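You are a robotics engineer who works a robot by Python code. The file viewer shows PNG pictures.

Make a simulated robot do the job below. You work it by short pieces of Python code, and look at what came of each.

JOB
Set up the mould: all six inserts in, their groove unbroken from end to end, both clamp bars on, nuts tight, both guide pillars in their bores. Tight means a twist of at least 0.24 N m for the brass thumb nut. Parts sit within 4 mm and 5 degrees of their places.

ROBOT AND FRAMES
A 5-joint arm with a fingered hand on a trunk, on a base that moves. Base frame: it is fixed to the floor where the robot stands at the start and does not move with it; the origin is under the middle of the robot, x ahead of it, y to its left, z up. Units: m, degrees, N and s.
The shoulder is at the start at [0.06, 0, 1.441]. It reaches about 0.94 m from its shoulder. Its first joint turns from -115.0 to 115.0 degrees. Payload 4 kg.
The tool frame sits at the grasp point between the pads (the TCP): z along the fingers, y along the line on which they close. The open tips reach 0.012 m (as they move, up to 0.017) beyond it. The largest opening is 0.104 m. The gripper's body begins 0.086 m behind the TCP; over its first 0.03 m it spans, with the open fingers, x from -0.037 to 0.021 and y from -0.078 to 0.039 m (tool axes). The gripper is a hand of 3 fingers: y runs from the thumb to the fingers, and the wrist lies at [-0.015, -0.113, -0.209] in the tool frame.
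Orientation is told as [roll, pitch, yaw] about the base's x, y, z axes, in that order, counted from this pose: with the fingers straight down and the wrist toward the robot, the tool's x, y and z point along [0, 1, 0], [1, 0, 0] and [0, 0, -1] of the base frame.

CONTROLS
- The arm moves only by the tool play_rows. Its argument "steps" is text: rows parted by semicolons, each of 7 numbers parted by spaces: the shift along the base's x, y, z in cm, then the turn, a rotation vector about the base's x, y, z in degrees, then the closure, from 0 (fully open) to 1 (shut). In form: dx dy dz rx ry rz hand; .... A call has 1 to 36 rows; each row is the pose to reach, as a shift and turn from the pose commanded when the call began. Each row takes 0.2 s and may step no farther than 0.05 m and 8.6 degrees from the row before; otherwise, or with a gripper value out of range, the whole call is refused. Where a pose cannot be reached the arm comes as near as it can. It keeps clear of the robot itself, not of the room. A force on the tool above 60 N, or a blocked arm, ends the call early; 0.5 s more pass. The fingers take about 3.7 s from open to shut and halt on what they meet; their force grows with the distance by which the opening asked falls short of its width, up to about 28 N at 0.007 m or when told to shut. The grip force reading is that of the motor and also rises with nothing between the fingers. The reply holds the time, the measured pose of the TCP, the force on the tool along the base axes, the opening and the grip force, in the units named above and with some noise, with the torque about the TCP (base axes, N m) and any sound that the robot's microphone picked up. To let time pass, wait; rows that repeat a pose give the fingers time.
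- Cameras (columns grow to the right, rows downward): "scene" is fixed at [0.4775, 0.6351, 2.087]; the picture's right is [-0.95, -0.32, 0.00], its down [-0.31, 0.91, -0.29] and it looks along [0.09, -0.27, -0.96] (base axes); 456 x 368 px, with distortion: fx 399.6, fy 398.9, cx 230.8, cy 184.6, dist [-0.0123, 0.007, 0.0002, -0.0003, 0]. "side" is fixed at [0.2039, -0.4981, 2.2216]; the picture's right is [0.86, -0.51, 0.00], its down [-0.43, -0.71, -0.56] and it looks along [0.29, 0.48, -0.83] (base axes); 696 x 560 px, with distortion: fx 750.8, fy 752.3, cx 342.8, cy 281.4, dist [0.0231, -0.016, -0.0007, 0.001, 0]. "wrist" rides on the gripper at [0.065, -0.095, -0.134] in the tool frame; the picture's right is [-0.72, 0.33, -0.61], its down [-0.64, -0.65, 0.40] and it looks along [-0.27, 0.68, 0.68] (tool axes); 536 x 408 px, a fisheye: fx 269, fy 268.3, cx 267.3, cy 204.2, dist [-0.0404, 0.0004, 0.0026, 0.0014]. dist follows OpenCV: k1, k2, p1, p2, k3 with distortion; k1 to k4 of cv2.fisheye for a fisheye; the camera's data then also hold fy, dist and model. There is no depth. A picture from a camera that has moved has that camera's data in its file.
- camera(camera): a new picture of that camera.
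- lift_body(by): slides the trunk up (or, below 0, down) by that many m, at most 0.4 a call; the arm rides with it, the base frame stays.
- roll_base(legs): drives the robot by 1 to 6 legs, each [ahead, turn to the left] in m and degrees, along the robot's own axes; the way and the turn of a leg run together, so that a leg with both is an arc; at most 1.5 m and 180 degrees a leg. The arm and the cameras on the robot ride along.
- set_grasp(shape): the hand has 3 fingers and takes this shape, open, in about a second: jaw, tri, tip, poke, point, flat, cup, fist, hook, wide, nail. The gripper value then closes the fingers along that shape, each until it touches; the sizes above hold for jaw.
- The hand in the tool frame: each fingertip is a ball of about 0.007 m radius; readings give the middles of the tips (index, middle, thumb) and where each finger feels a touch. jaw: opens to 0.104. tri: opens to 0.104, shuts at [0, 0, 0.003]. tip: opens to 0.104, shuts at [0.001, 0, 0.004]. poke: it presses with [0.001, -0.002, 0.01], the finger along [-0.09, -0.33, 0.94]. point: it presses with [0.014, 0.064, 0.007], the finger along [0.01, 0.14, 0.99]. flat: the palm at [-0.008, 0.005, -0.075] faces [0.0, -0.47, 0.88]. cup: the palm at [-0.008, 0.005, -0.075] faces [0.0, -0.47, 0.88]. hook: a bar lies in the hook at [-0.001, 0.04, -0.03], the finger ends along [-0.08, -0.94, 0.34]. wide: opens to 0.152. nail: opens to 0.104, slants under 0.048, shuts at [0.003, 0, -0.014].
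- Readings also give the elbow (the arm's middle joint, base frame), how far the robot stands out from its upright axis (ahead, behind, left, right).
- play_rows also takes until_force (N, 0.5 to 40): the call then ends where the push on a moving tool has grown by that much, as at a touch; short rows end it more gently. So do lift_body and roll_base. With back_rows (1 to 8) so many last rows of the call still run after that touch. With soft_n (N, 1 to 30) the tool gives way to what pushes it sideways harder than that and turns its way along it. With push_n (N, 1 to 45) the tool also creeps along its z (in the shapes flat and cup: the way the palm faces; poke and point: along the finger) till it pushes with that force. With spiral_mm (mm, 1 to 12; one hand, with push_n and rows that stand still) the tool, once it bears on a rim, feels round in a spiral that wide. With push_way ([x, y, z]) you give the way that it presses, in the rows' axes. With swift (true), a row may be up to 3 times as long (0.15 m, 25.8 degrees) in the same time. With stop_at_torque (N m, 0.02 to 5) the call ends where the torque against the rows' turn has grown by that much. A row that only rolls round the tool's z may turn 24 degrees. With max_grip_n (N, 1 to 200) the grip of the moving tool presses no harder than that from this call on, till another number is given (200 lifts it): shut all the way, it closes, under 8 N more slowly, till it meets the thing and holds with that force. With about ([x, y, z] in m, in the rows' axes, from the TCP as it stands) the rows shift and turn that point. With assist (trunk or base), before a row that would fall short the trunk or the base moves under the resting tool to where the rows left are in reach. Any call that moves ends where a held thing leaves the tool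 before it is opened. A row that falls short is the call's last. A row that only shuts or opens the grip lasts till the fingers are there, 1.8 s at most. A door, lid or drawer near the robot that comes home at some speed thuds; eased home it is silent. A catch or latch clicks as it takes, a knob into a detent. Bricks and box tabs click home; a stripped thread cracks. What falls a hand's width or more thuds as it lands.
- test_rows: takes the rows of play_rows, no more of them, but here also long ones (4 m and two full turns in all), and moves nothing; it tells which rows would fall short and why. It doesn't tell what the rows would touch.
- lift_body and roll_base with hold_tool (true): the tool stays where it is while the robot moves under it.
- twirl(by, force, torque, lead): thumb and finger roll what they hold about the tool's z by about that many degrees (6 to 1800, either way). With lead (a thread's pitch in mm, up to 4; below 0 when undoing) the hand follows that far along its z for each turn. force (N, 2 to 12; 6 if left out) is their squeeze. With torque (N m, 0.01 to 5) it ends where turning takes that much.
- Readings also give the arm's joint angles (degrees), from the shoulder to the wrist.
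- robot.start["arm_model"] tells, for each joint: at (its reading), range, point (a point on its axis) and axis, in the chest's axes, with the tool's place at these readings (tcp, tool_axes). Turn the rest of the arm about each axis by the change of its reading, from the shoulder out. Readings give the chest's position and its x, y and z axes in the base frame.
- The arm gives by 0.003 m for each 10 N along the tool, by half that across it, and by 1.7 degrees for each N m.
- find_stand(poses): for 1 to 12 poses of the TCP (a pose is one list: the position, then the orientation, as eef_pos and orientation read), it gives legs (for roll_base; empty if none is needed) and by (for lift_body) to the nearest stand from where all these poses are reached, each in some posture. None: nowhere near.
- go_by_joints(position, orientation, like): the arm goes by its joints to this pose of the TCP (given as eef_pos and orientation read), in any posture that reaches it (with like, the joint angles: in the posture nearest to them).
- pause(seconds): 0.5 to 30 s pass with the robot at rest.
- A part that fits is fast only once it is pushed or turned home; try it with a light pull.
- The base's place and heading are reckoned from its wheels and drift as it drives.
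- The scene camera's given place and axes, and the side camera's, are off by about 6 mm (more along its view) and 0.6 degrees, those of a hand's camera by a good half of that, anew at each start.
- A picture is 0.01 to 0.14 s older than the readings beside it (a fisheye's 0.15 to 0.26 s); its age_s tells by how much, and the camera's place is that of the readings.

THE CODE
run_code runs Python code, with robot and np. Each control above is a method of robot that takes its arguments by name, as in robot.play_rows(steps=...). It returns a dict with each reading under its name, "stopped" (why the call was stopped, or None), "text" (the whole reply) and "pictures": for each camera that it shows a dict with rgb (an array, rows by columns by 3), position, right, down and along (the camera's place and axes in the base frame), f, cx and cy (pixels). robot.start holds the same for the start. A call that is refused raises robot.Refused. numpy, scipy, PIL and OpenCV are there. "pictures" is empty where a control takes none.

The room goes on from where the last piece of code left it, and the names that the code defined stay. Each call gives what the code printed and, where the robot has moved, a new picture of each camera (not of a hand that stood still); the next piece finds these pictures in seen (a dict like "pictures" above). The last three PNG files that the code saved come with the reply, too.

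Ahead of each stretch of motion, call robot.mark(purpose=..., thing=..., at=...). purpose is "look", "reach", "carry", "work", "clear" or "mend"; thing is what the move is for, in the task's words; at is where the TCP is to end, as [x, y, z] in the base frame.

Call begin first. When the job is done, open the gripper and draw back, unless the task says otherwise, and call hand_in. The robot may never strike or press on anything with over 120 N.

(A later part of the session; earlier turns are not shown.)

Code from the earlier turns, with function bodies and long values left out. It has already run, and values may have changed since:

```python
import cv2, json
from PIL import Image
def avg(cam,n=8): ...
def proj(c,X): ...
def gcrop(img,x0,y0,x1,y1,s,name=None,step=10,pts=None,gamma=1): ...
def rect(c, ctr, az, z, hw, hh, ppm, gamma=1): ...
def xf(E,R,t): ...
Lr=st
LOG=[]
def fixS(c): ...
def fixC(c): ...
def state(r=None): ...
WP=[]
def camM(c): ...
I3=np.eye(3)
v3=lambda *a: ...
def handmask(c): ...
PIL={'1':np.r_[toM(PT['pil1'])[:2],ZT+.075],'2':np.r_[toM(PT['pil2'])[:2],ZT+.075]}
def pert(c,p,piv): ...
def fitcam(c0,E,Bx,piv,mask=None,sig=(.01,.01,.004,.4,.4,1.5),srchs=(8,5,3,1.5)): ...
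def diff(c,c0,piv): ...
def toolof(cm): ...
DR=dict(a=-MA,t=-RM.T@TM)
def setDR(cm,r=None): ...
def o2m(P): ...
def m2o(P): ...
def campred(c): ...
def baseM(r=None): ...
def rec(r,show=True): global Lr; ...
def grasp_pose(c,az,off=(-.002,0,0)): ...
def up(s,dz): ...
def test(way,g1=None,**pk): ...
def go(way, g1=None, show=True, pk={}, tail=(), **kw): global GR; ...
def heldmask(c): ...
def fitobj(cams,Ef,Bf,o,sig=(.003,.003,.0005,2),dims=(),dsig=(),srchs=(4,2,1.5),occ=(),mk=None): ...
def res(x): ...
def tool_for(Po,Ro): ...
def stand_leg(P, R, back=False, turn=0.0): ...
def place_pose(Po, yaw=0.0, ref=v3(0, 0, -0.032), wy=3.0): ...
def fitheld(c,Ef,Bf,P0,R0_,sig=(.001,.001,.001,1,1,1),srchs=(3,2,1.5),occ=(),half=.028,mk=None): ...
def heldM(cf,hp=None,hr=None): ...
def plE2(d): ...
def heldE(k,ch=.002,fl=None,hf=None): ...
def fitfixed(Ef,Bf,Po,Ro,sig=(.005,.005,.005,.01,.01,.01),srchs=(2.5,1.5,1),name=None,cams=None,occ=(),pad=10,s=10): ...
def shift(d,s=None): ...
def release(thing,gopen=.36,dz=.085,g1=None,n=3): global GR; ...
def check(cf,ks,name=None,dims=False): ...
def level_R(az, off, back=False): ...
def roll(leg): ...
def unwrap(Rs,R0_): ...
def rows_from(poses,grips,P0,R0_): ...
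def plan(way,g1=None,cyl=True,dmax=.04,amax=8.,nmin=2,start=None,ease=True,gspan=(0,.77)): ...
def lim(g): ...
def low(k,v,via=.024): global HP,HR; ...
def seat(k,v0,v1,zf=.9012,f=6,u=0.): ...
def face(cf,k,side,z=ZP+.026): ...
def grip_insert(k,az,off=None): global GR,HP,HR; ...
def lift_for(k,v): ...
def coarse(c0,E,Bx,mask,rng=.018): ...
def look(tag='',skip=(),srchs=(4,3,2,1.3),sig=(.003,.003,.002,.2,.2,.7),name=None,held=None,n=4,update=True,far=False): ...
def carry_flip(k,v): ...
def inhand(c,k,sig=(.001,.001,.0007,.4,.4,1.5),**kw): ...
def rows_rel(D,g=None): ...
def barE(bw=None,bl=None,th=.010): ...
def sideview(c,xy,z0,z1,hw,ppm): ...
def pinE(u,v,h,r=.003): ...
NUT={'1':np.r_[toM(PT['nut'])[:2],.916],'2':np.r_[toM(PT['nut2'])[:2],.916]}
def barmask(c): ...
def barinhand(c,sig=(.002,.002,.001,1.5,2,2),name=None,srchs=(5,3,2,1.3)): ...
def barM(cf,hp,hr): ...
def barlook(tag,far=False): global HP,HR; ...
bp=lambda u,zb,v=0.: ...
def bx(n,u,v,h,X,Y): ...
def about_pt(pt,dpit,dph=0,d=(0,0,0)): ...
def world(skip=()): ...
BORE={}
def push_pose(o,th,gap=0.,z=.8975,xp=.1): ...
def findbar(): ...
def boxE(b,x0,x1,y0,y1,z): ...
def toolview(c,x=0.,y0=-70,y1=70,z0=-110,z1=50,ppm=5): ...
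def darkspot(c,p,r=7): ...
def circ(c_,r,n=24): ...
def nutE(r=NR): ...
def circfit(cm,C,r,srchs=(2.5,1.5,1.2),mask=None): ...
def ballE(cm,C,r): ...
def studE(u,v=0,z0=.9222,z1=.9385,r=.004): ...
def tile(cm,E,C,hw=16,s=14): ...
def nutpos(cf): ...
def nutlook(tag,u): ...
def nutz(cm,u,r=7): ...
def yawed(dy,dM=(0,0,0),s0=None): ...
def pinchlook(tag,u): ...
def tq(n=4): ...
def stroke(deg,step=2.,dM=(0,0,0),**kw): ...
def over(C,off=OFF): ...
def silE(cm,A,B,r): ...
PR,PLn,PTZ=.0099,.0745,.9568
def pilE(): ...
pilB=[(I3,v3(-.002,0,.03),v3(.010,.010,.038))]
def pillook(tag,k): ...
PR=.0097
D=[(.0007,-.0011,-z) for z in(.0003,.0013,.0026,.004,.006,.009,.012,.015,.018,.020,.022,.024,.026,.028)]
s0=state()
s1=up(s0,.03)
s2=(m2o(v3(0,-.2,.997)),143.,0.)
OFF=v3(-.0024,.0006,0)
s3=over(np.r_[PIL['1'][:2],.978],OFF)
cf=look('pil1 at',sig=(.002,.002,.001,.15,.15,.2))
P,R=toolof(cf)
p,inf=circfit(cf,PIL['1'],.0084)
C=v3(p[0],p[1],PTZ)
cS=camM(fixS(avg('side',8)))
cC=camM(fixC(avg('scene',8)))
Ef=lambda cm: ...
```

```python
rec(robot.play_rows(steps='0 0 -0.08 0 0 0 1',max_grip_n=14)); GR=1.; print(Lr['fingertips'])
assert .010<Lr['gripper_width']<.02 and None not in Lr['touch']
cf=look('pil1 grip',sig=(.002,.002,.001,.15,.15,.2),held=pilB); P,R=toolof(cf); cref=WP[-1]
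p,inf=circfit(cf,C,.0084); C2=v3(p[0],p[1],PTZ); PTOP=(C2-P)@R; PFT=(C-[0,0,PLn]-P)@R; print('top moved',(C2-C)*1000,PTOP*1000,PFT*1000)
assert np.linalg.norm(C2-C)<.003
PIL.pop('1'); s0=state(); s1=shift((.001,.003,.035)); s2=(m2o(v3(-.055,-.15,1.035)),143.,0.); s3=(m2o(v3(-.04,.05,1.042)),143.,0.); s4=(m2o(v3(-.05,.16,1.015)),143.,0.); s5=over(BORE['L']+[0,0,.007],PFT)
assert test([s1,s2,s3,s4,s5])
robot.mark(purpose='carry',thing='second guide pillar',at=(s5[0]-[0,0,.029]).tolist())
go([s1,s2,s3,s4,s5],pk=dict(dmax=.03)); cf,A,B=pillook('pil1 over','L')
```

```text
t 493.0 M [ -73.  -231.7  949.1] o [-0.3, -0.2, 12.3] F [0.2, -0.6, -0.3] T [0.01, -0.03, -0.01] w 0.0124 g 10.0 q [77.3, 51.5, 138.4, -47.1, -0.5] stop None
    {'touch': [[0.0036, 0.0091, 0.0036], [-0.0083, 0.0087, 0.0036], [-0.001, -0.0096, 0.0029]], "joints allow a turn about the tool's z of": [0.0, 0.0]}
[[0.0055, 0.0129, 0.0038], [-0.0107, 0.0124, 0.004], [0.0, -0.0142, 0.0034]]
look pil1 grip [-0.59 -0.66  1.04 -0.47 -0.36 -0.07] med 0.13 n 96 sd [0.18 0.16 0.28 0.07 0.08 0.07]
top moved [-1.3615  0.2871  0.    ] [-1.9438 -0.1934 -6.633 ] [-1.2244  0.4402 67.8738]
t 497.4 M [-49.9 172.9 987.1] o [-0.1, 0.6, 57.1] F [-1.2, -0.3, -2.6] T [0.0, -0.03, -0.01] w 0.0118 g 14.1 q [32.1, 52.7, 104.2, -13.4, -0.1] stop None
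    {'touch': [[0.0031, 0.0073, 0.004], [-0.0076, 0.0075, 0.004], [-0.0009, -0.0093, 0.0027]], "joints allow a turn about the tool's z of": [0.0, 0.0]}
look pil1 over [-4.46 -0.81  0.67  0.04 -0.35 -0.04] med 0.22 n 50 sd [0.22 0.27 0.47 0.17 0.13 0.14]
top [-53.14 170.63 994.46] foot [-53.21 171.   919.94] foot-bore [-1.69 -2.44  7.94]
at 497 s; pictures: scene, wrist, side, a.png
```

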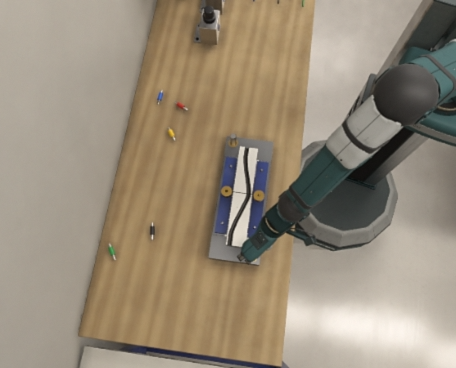

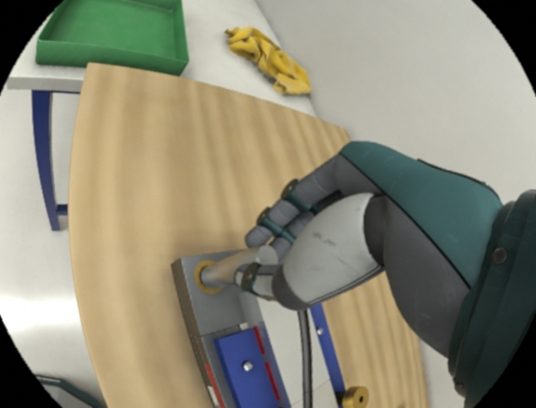

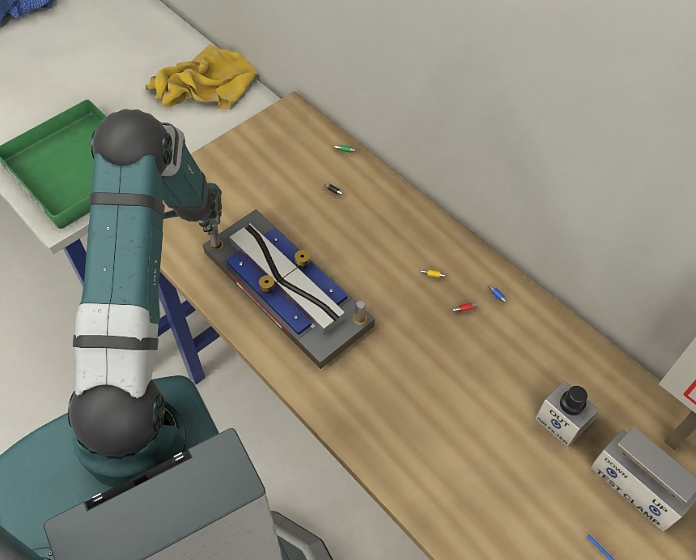

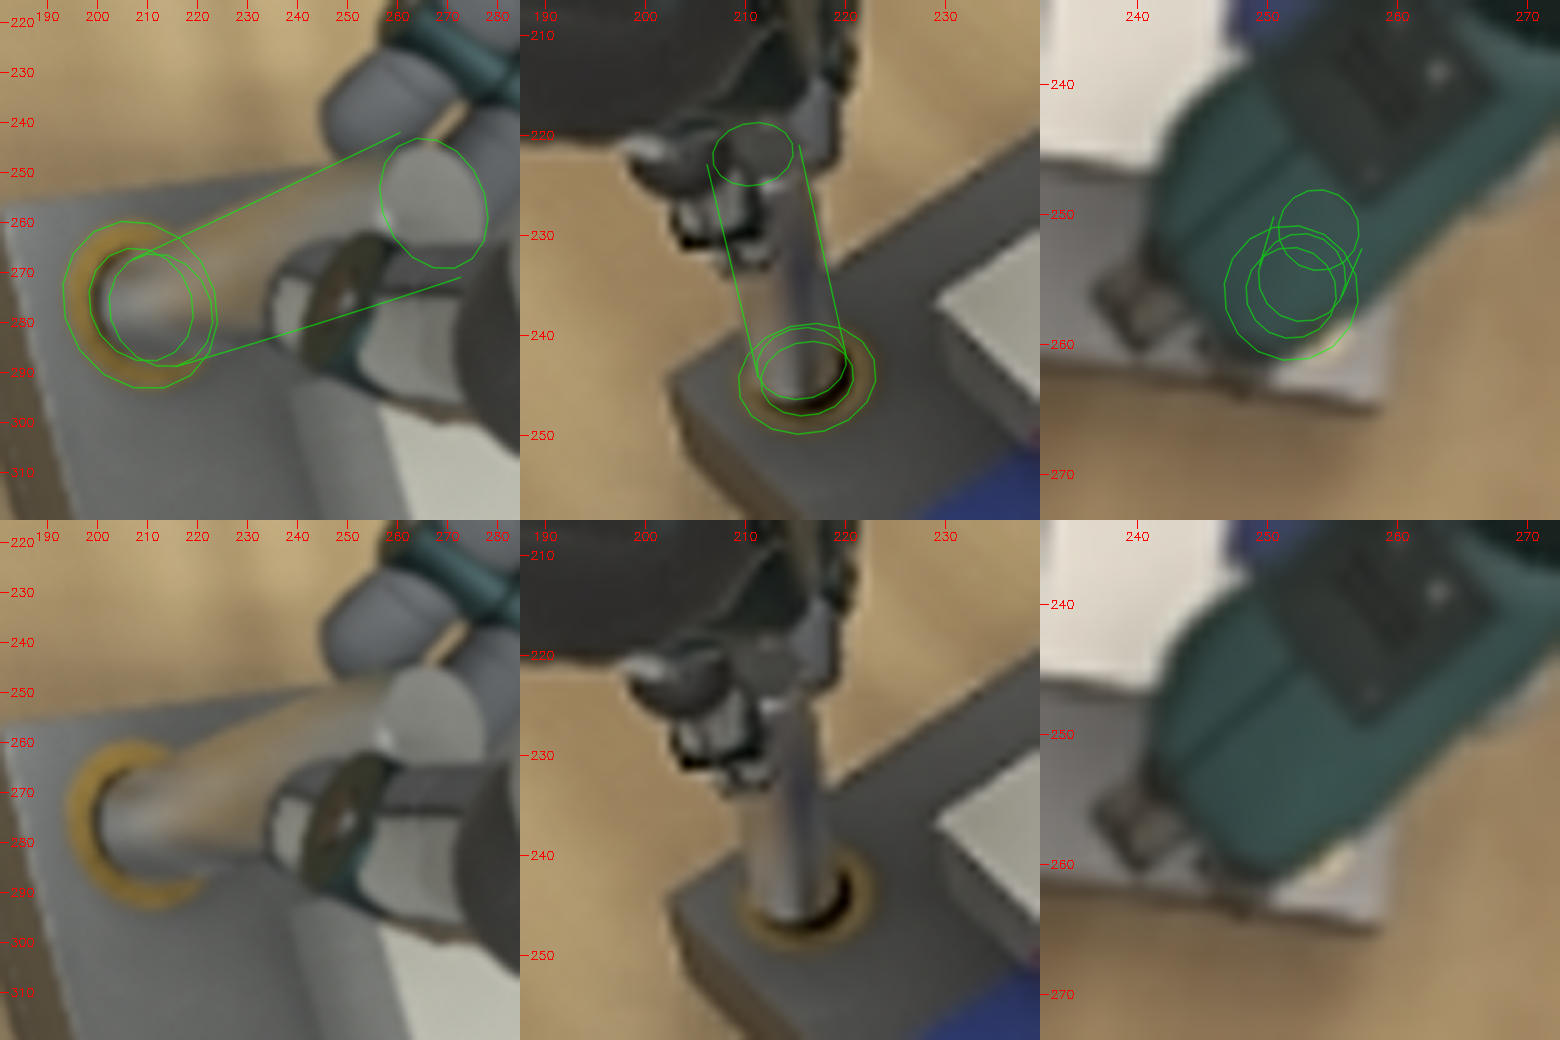

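```python
P,R=toolof(cf); PFT=PFT+v3(-.0012,.0002,0)@R
go([shift((.0027,.0022,-.0058))],pk=dict(dmax=.006)); cf,A,B=pillook('pil1 low','L')
```

```text
t 498.7 M [-54.3 174.4 982. ] o [-0.1, 0.6, 57.2] F [-0.2, 0.0, -1.2] T [0.02, 0.02, -0.01] w 0.0121 g 14.0 q [32.0, 53.9, 103.2, -13.6, -0.1] stop None
    {'touch': [[0.0042, 0.0074, 0.0025], [-0.0075, 0.0082, 0.0043], [-0.0009, -0.0091, 0.0031]], "joints allow a turn about the tool's z of": [0.0, 0.0]}
look pil1 low [ 1.55 -0.5   0.3   0.07 -0.14 -0.33] med 0.30 n 50 sd [0.24 0.27 0.52 0.17 0.14 0.15]
top [-51.47 172.45 988.95] foot [-53.   173.07 914.44] foot-bore [-1.49 -0.37  2.43]
at 499 s; pictures: scene, wrist, side, a.png
```

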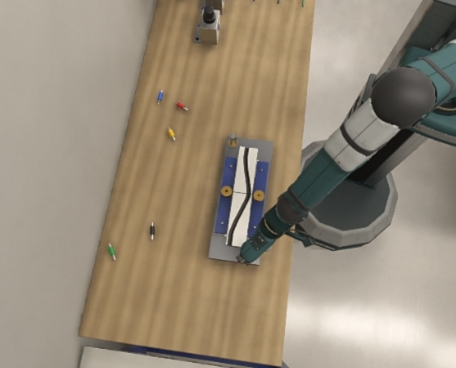

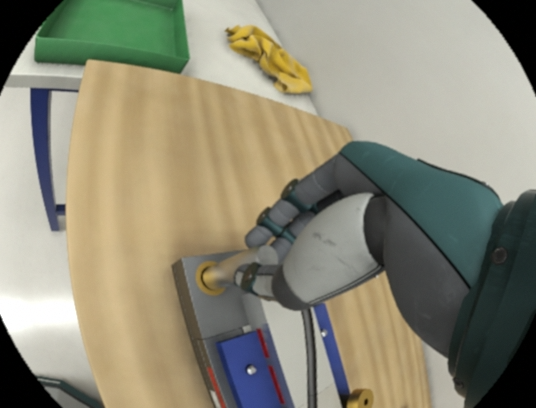

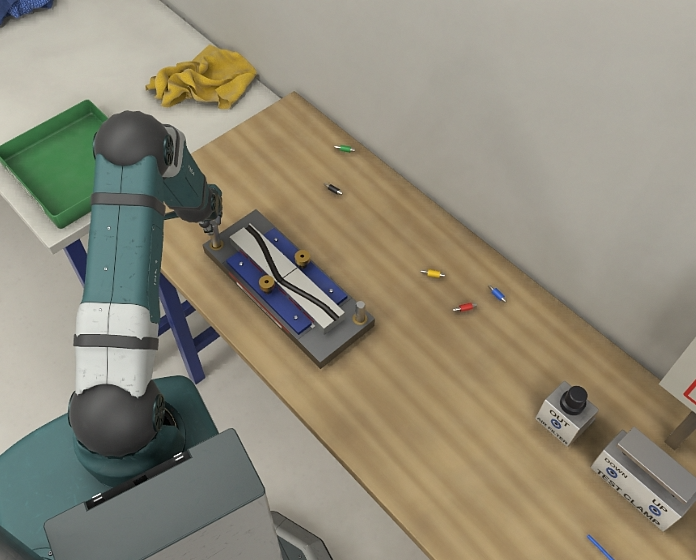

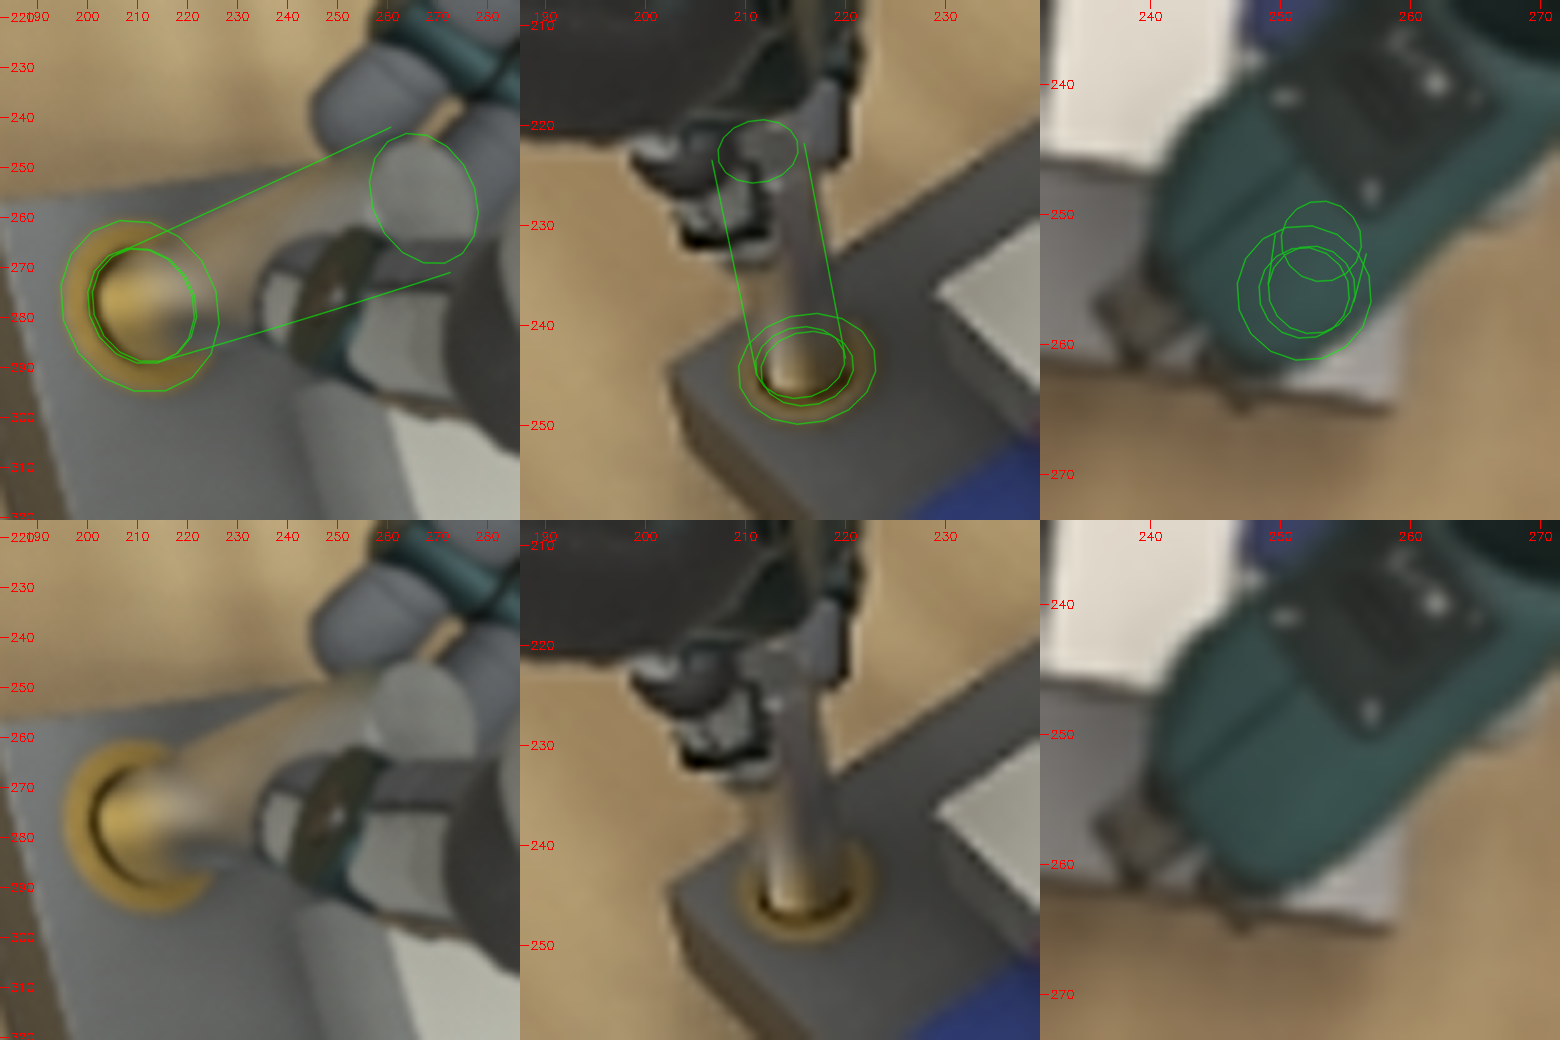

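```python
D=[(.0003,.0004,-z) for z in(.001,.0024,.004,.006,.009,.012,.015,.018,.020,.022,.024,.026,.028,.030)]
rec(robot.play_rows(steps=rows_rel(D),until_force=5)); cf,A,B=pillook('pil1 in','L')
```

```text
t 501.8 M [-52.2 176.  960.1] o [-0.1, 0.2, 57.4] F [-0.8, -0.2, -2.0] T [-0.01, 0.02, 0.0] w 0.0124 g 14.1 q [31.9, 57.3, 101.4, -15.5, -0.2] stop stopped in row 13: the force on the tool changed by as much as was asked; the commanded pose now lies on the row's line, as far along as the tool got
    {'touch': [[0.0031, 0.0085, 0.0025], [-0.0076, 0.0071, 0.0026], [0.0005, -0.01, 0.0031]], "joints allow a turn about the tool's z of": [0.0, 0.0], 'stopped in row 13': "the force on the tool changed by as much as was asked; the commanded pose now lies on the row's line, as far along as the tool got"}
look pil1 in [ 0.14 -0.37 -0.53 -0.19 -0.06 -0.16] med 0.26 n 50 sd [0.24 0.2  0.45 0.18 0.12 0.15]
top [-50.88 174.13 966.22] foot [-52.15 174.77 891.71] foot-bore [ -0.64   1.33 -20.3 ]
at 502 s; pictures: scene, wrist, side, a.png
```

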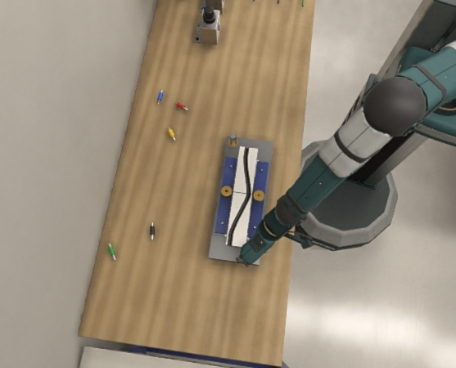

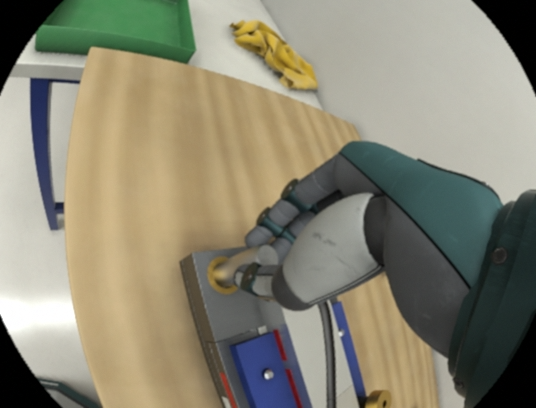

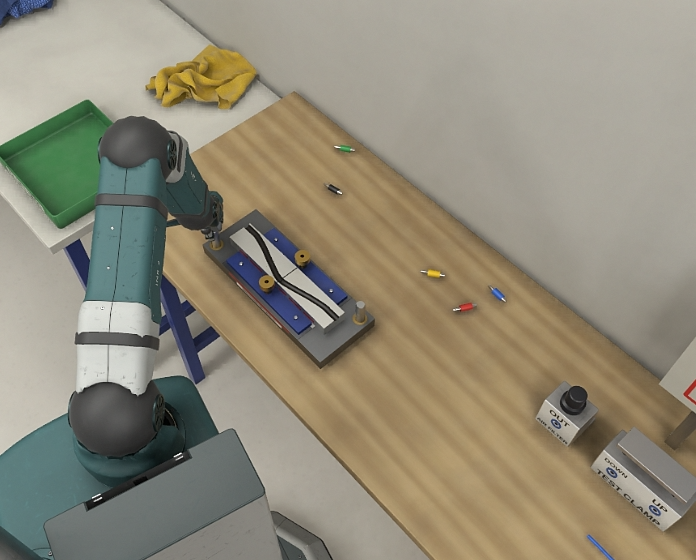

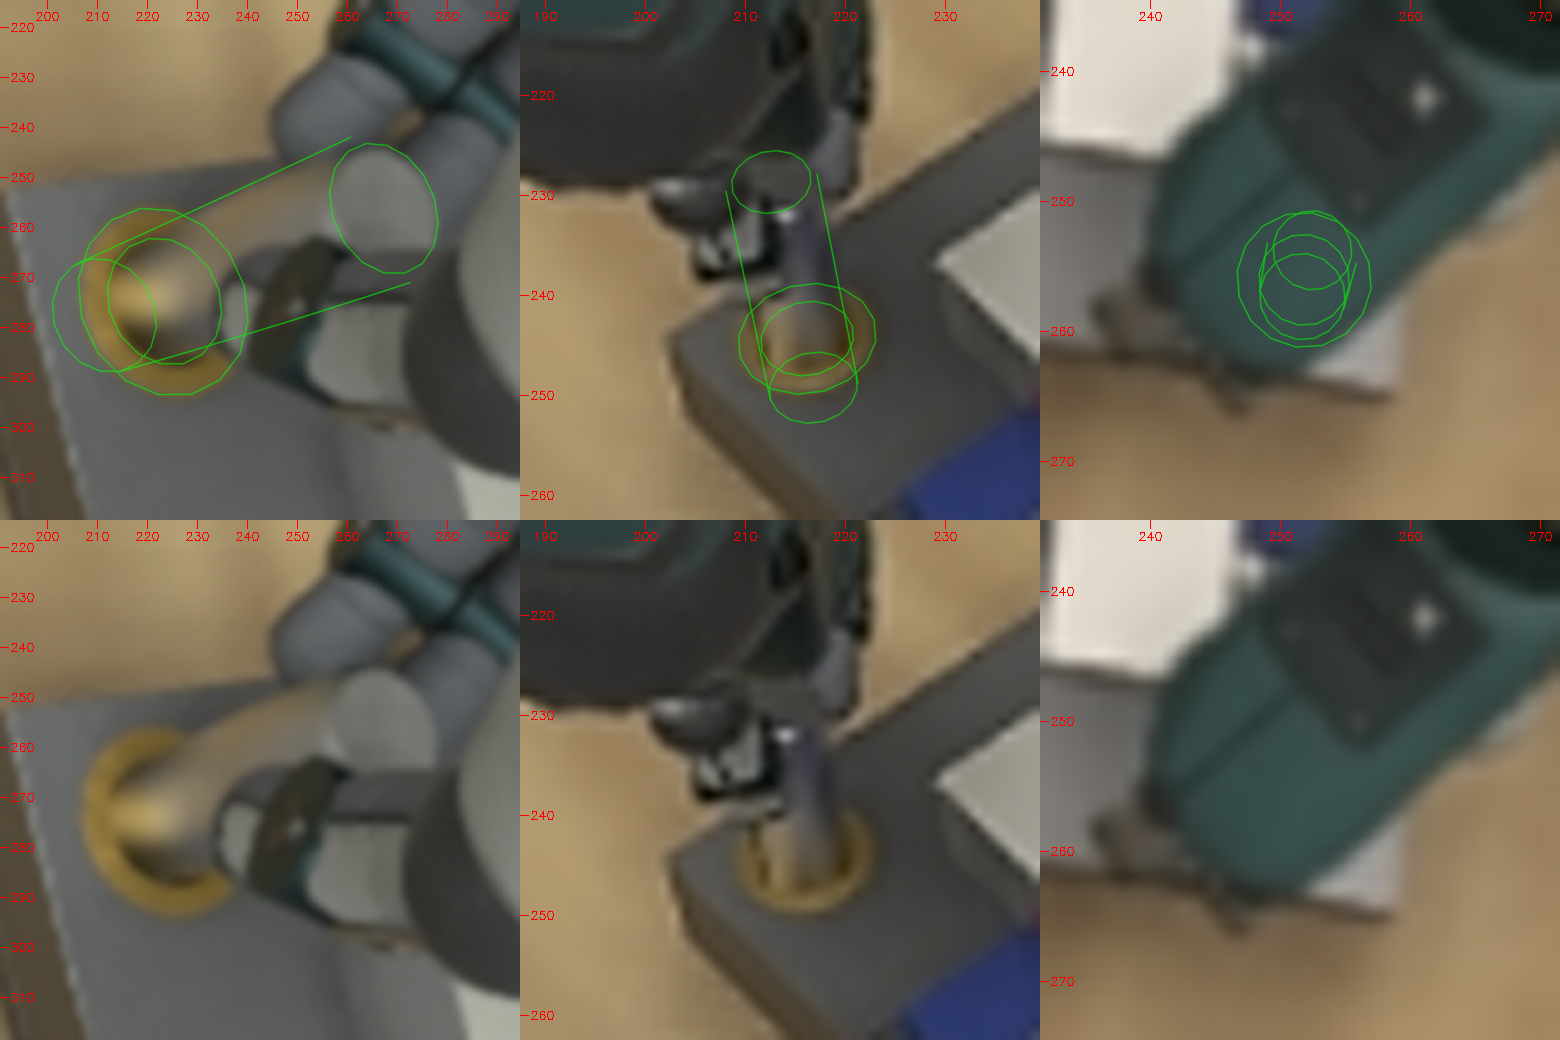

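```python
s0=state(); s1=up(s0,.04); s2=(m2o(v3(-.19,.15,1.07)),143.,0.); assert test([s1,s2])
robot.mark(purpose='clear',thing='second guide pillar',at=s2[0].tolist())
GR=.64; s,poses,g=plan([s1,s2],0.,dmax=.025,gspan=(.25,.4)); rec(robot.play_rows(steps='0 0 0 0 0 0 0.64;'+s)); GR=0.
PIL['1']=np.r_[BORE['L'][:2],.9645]
cS=camM(fixS(avg('side',12))); cC=camM(fixC(avg('scene',12)))
T=[];
for cm,h,s in((cS,16,12),(cC,12,16)):
    T.append(np.hstack([tile(cm,circ(PIL[k],.0084)+circ(BORE[b],.015),PIL[k]-[0,0,.02],h,s) for k,b in(('1','L'),('2','R'))]+[tile(cm,circ(NUT[k],.0158)+circ(NUT[k],.004),NUT[k]-[0,0,.01],h,s) for k in '12']))
Image.fromarray(np.vstack(T)).save('a.png')
Image.fromarray(np.vstack([rect(cm,(0,0),0,.938,215,85,3.5) for cm in(cS,cC)])).save('b.png')
gcrop(cS['rgb'],190,195,390,375,5,name='c.png',step=20);
```

```text
t 505.5 M [-190.1  146.8 1070.1] o [-0.2, -0.2, 66.8] F [-0.4, -0.1, -0.1] T [0.01, 0.0, -0.04] w 0.1005 g 0.0 q [22.6, 31.7, 129.7, -18.6, -0.4] stop None
    {"joints allow a turn about the tool's z of": [0.0, 0.0]}
at 506 s; pictures: scene, wrist, side, a.png, b.png, c.png
```

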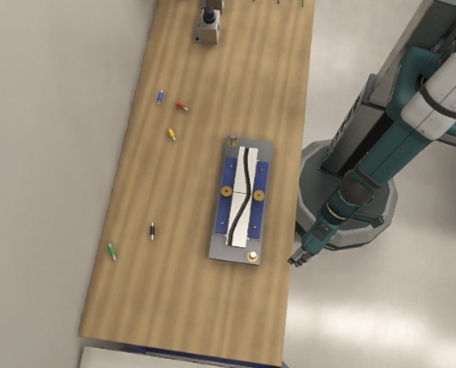

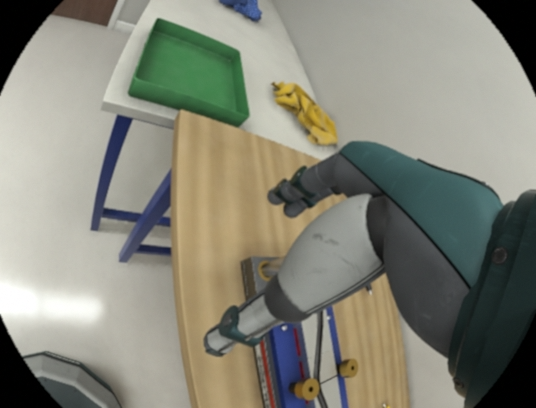

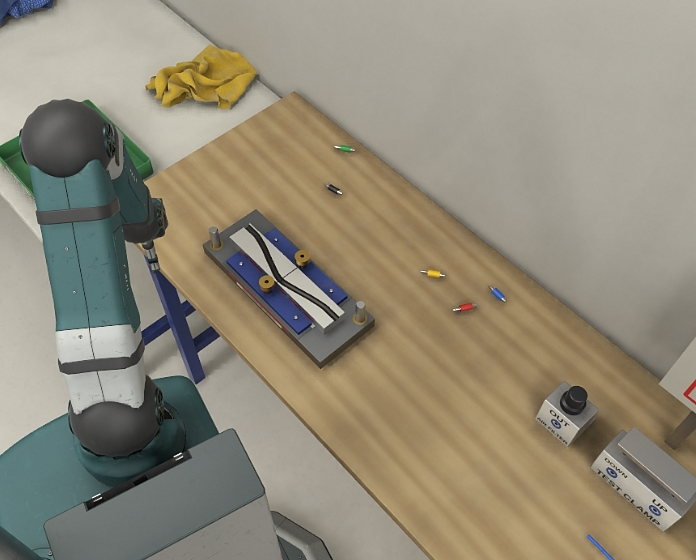

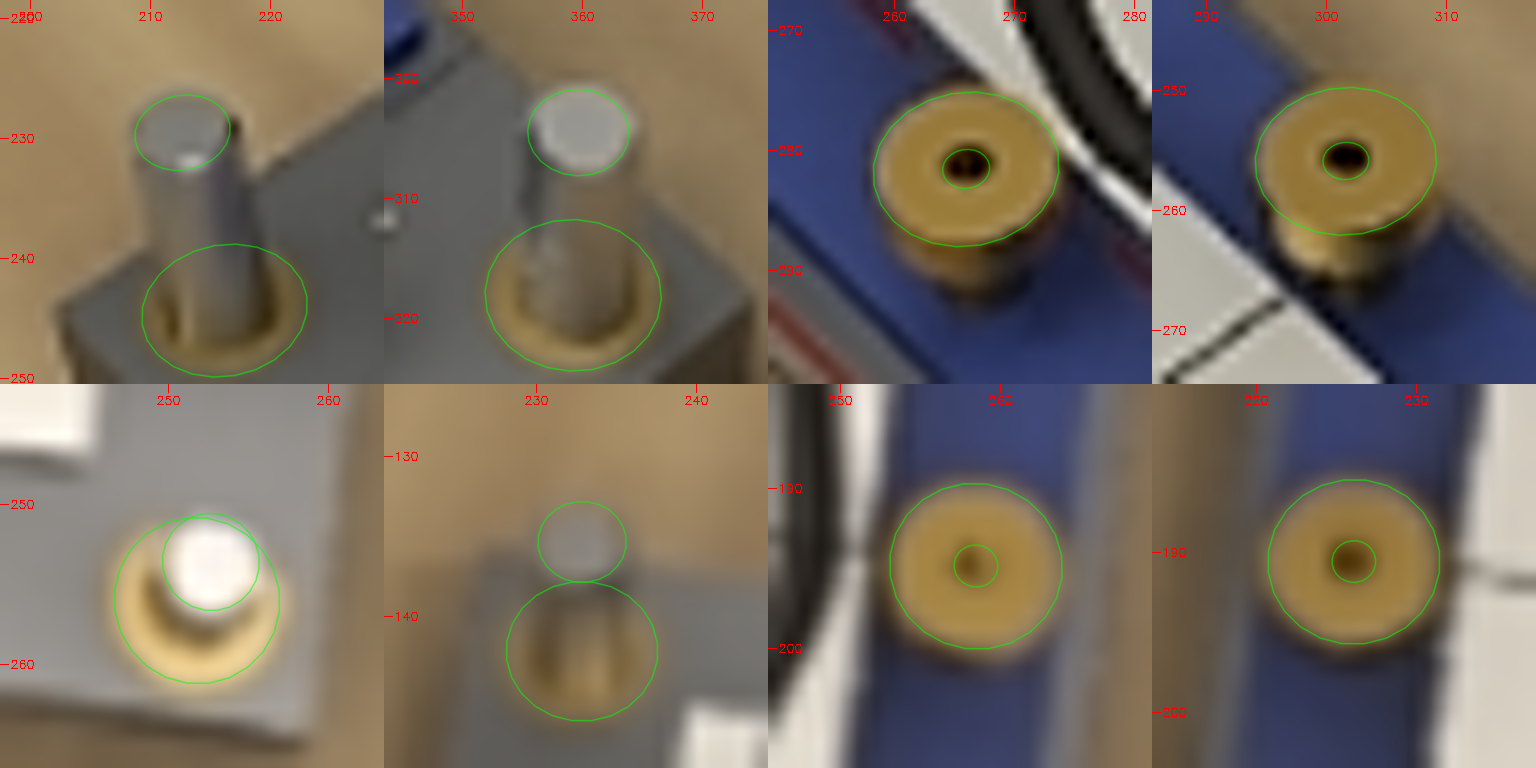

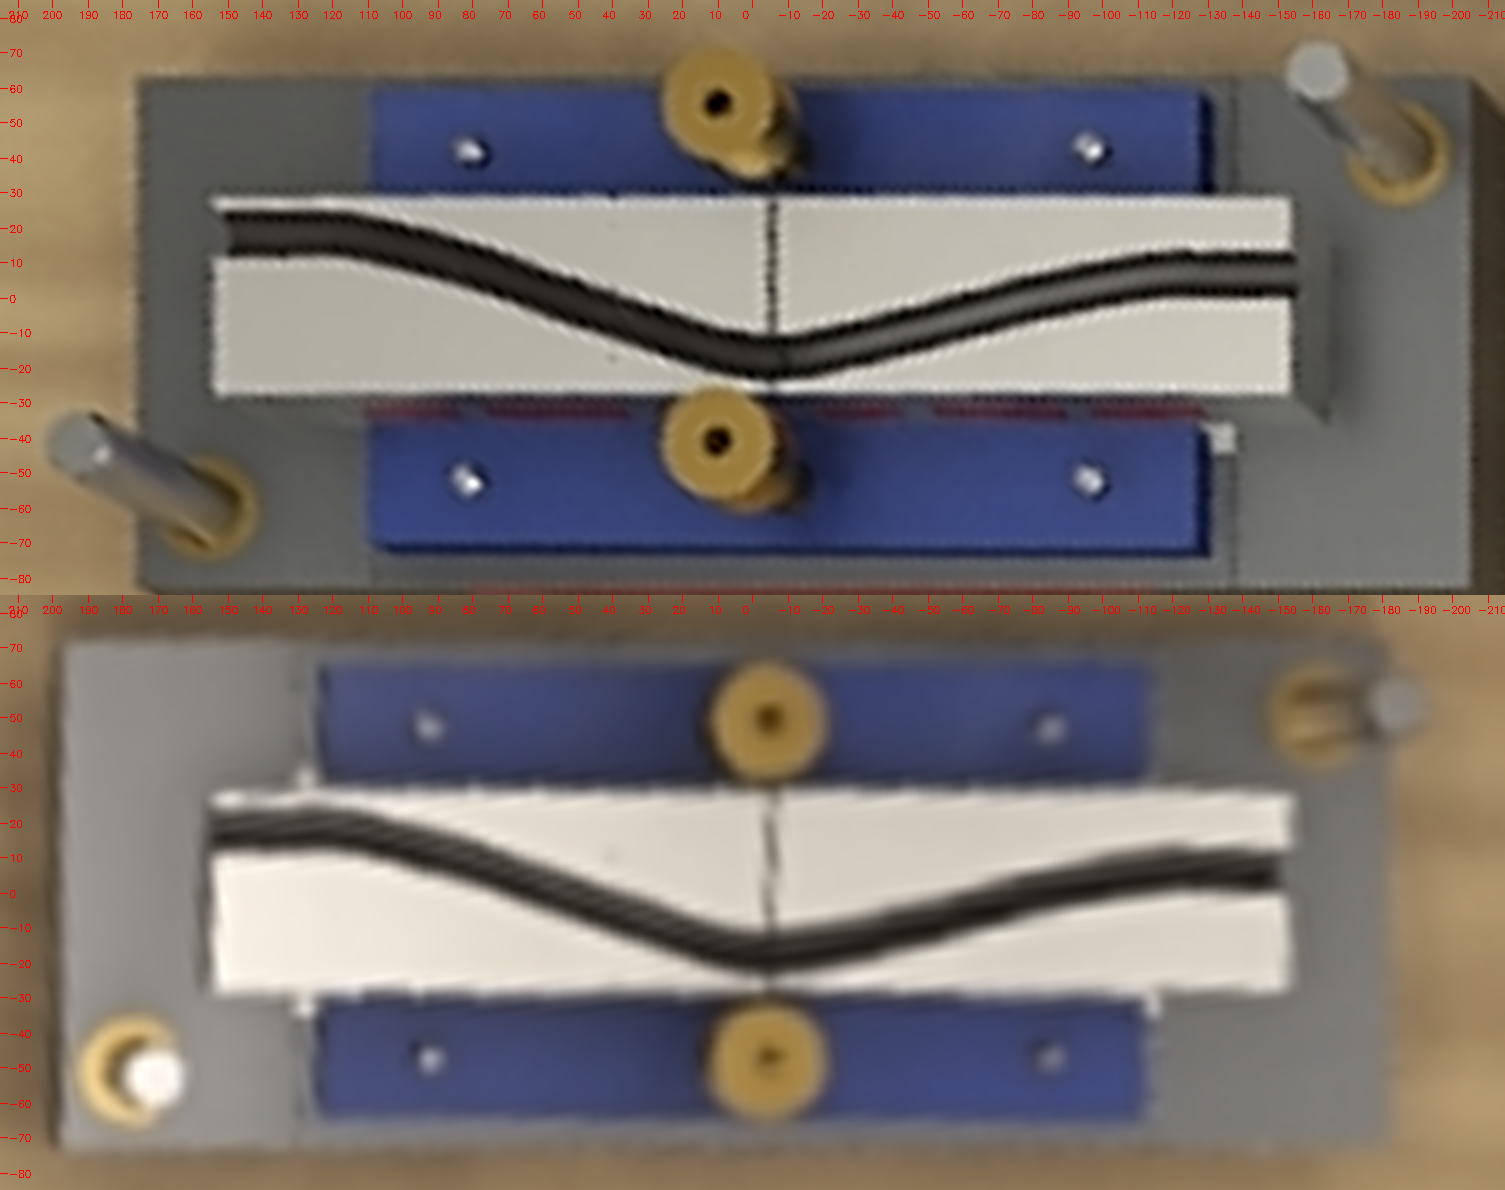

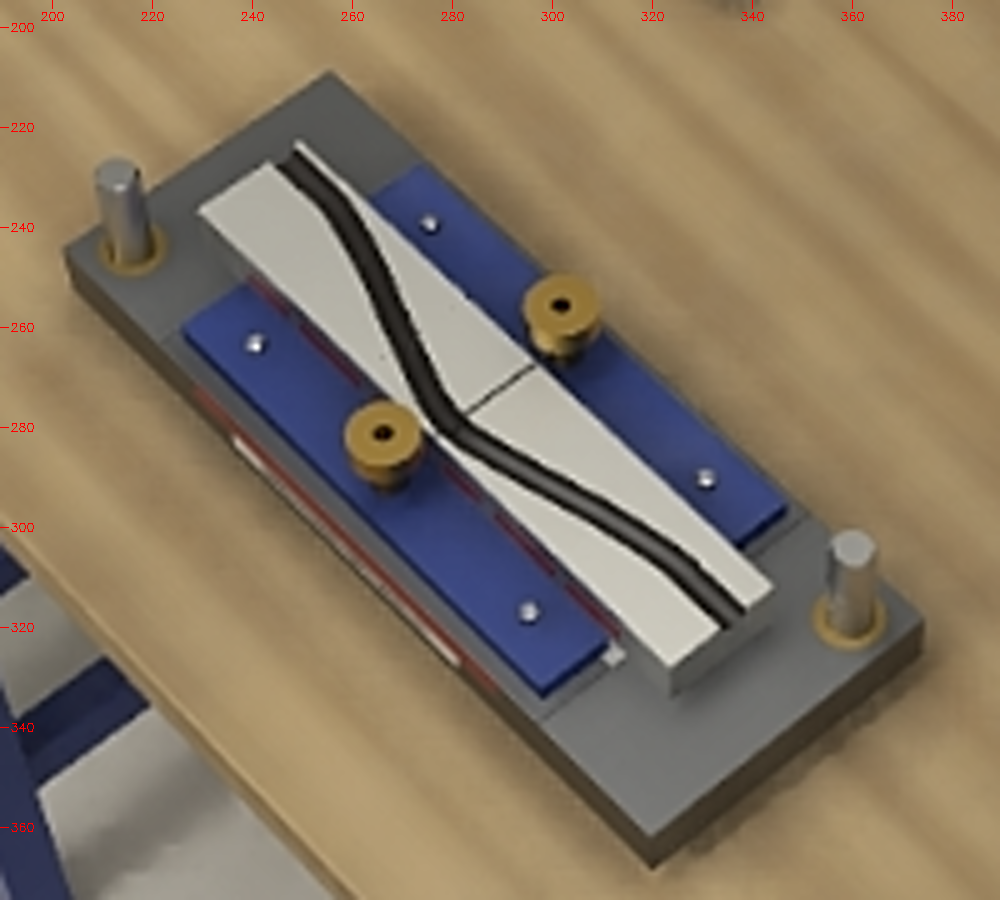

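```python
w=[w for w in WP if w['tag']=='nut2 over'][0]['fit']
vs=np.arange(-.012,.002,.0001); out=[]
for u in(0,.005,.01,.015):
    uv=proj(w,np.c_[0*vs+u,vs,0*vs+.938]).astype(np.float32); g=cv2.remap(w['rgb'].mean(2).astype(np.float32),uv[:,:1],uv[:,1:],cv2.INTER_LINEAR)[:,0]; bg=np.median(g); out.append(((bg-g)/(bg-35)).sum()*.1)
print('seam mm',np.round(out,2))
ims=[]
for k,cm in(('side',cS),('scene',cC)):
    a=robot.start['pictures'][k]['rgb']; b=cm['rgb']; ims.append(np.hstack([a,b]))
Image.fromarray(ims[0]).save('a.png'); Image.fromarray(cv2.resize(ims[1],None,fx=1.5,fy=1.5)).save('b.png')
print([ (l['time'],k,v) for l in LOG for k,v in l.items() if 'sound' in k or 'heard' in k]); print(max(np.linalg.norm(l['force']) for l in LOG))
```

```text
seam mm [0.93 1.06 0.69 1.08]
[]
11.968709203585824
at 506 s; pictures: a.png, b.png
```

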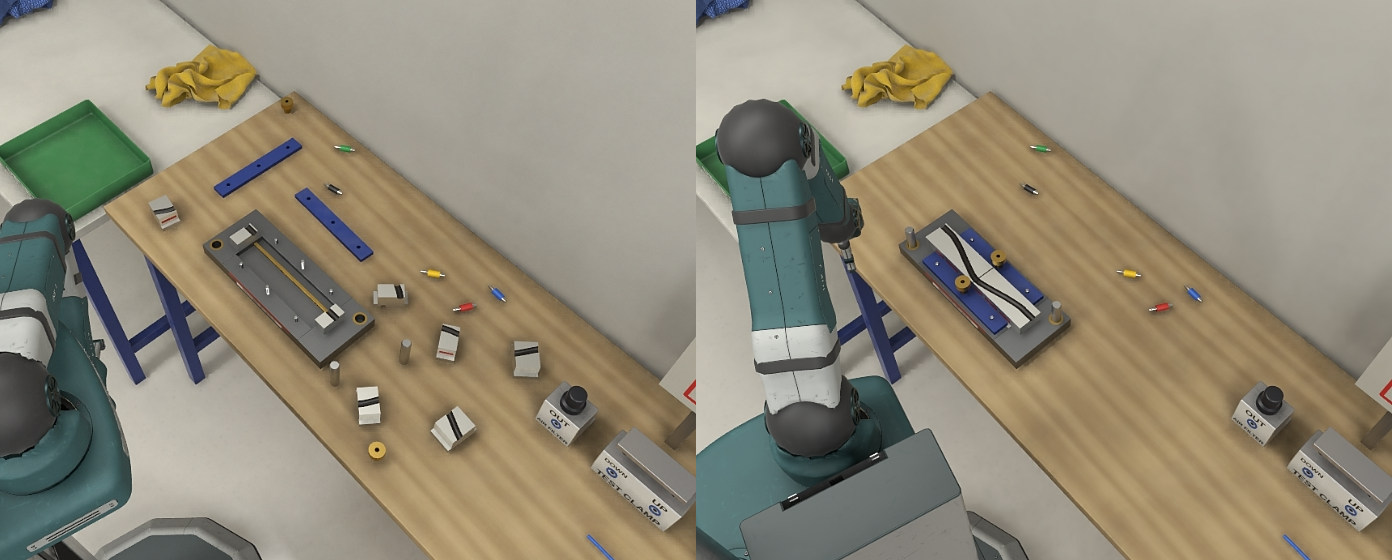

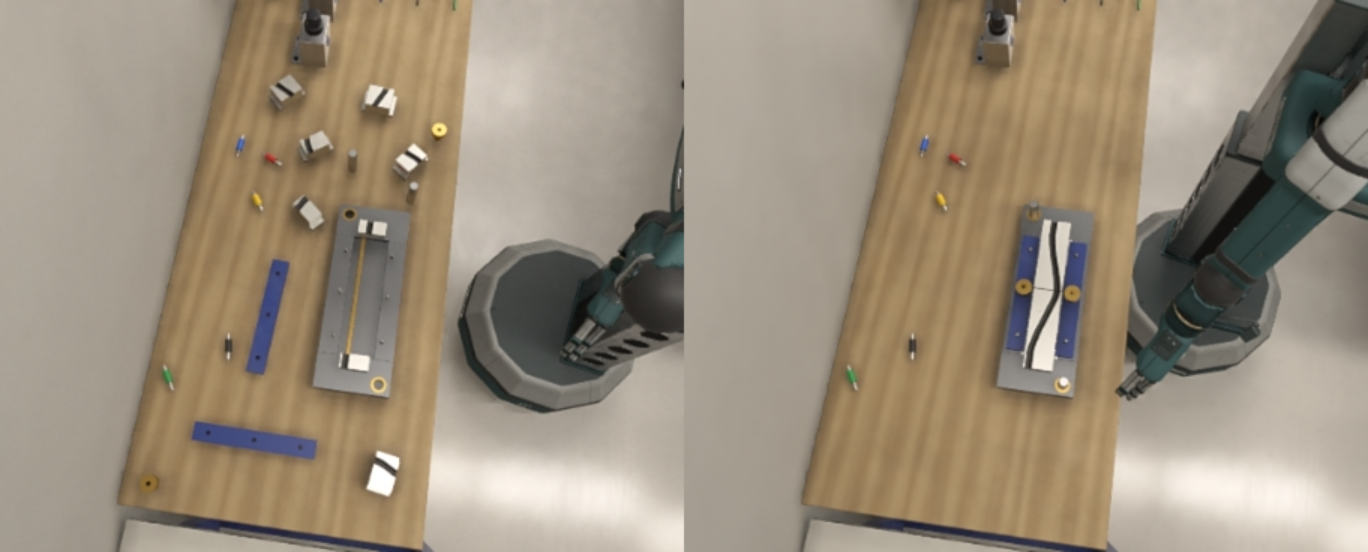

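Request:
hand_in()

```text
Handed in.
```

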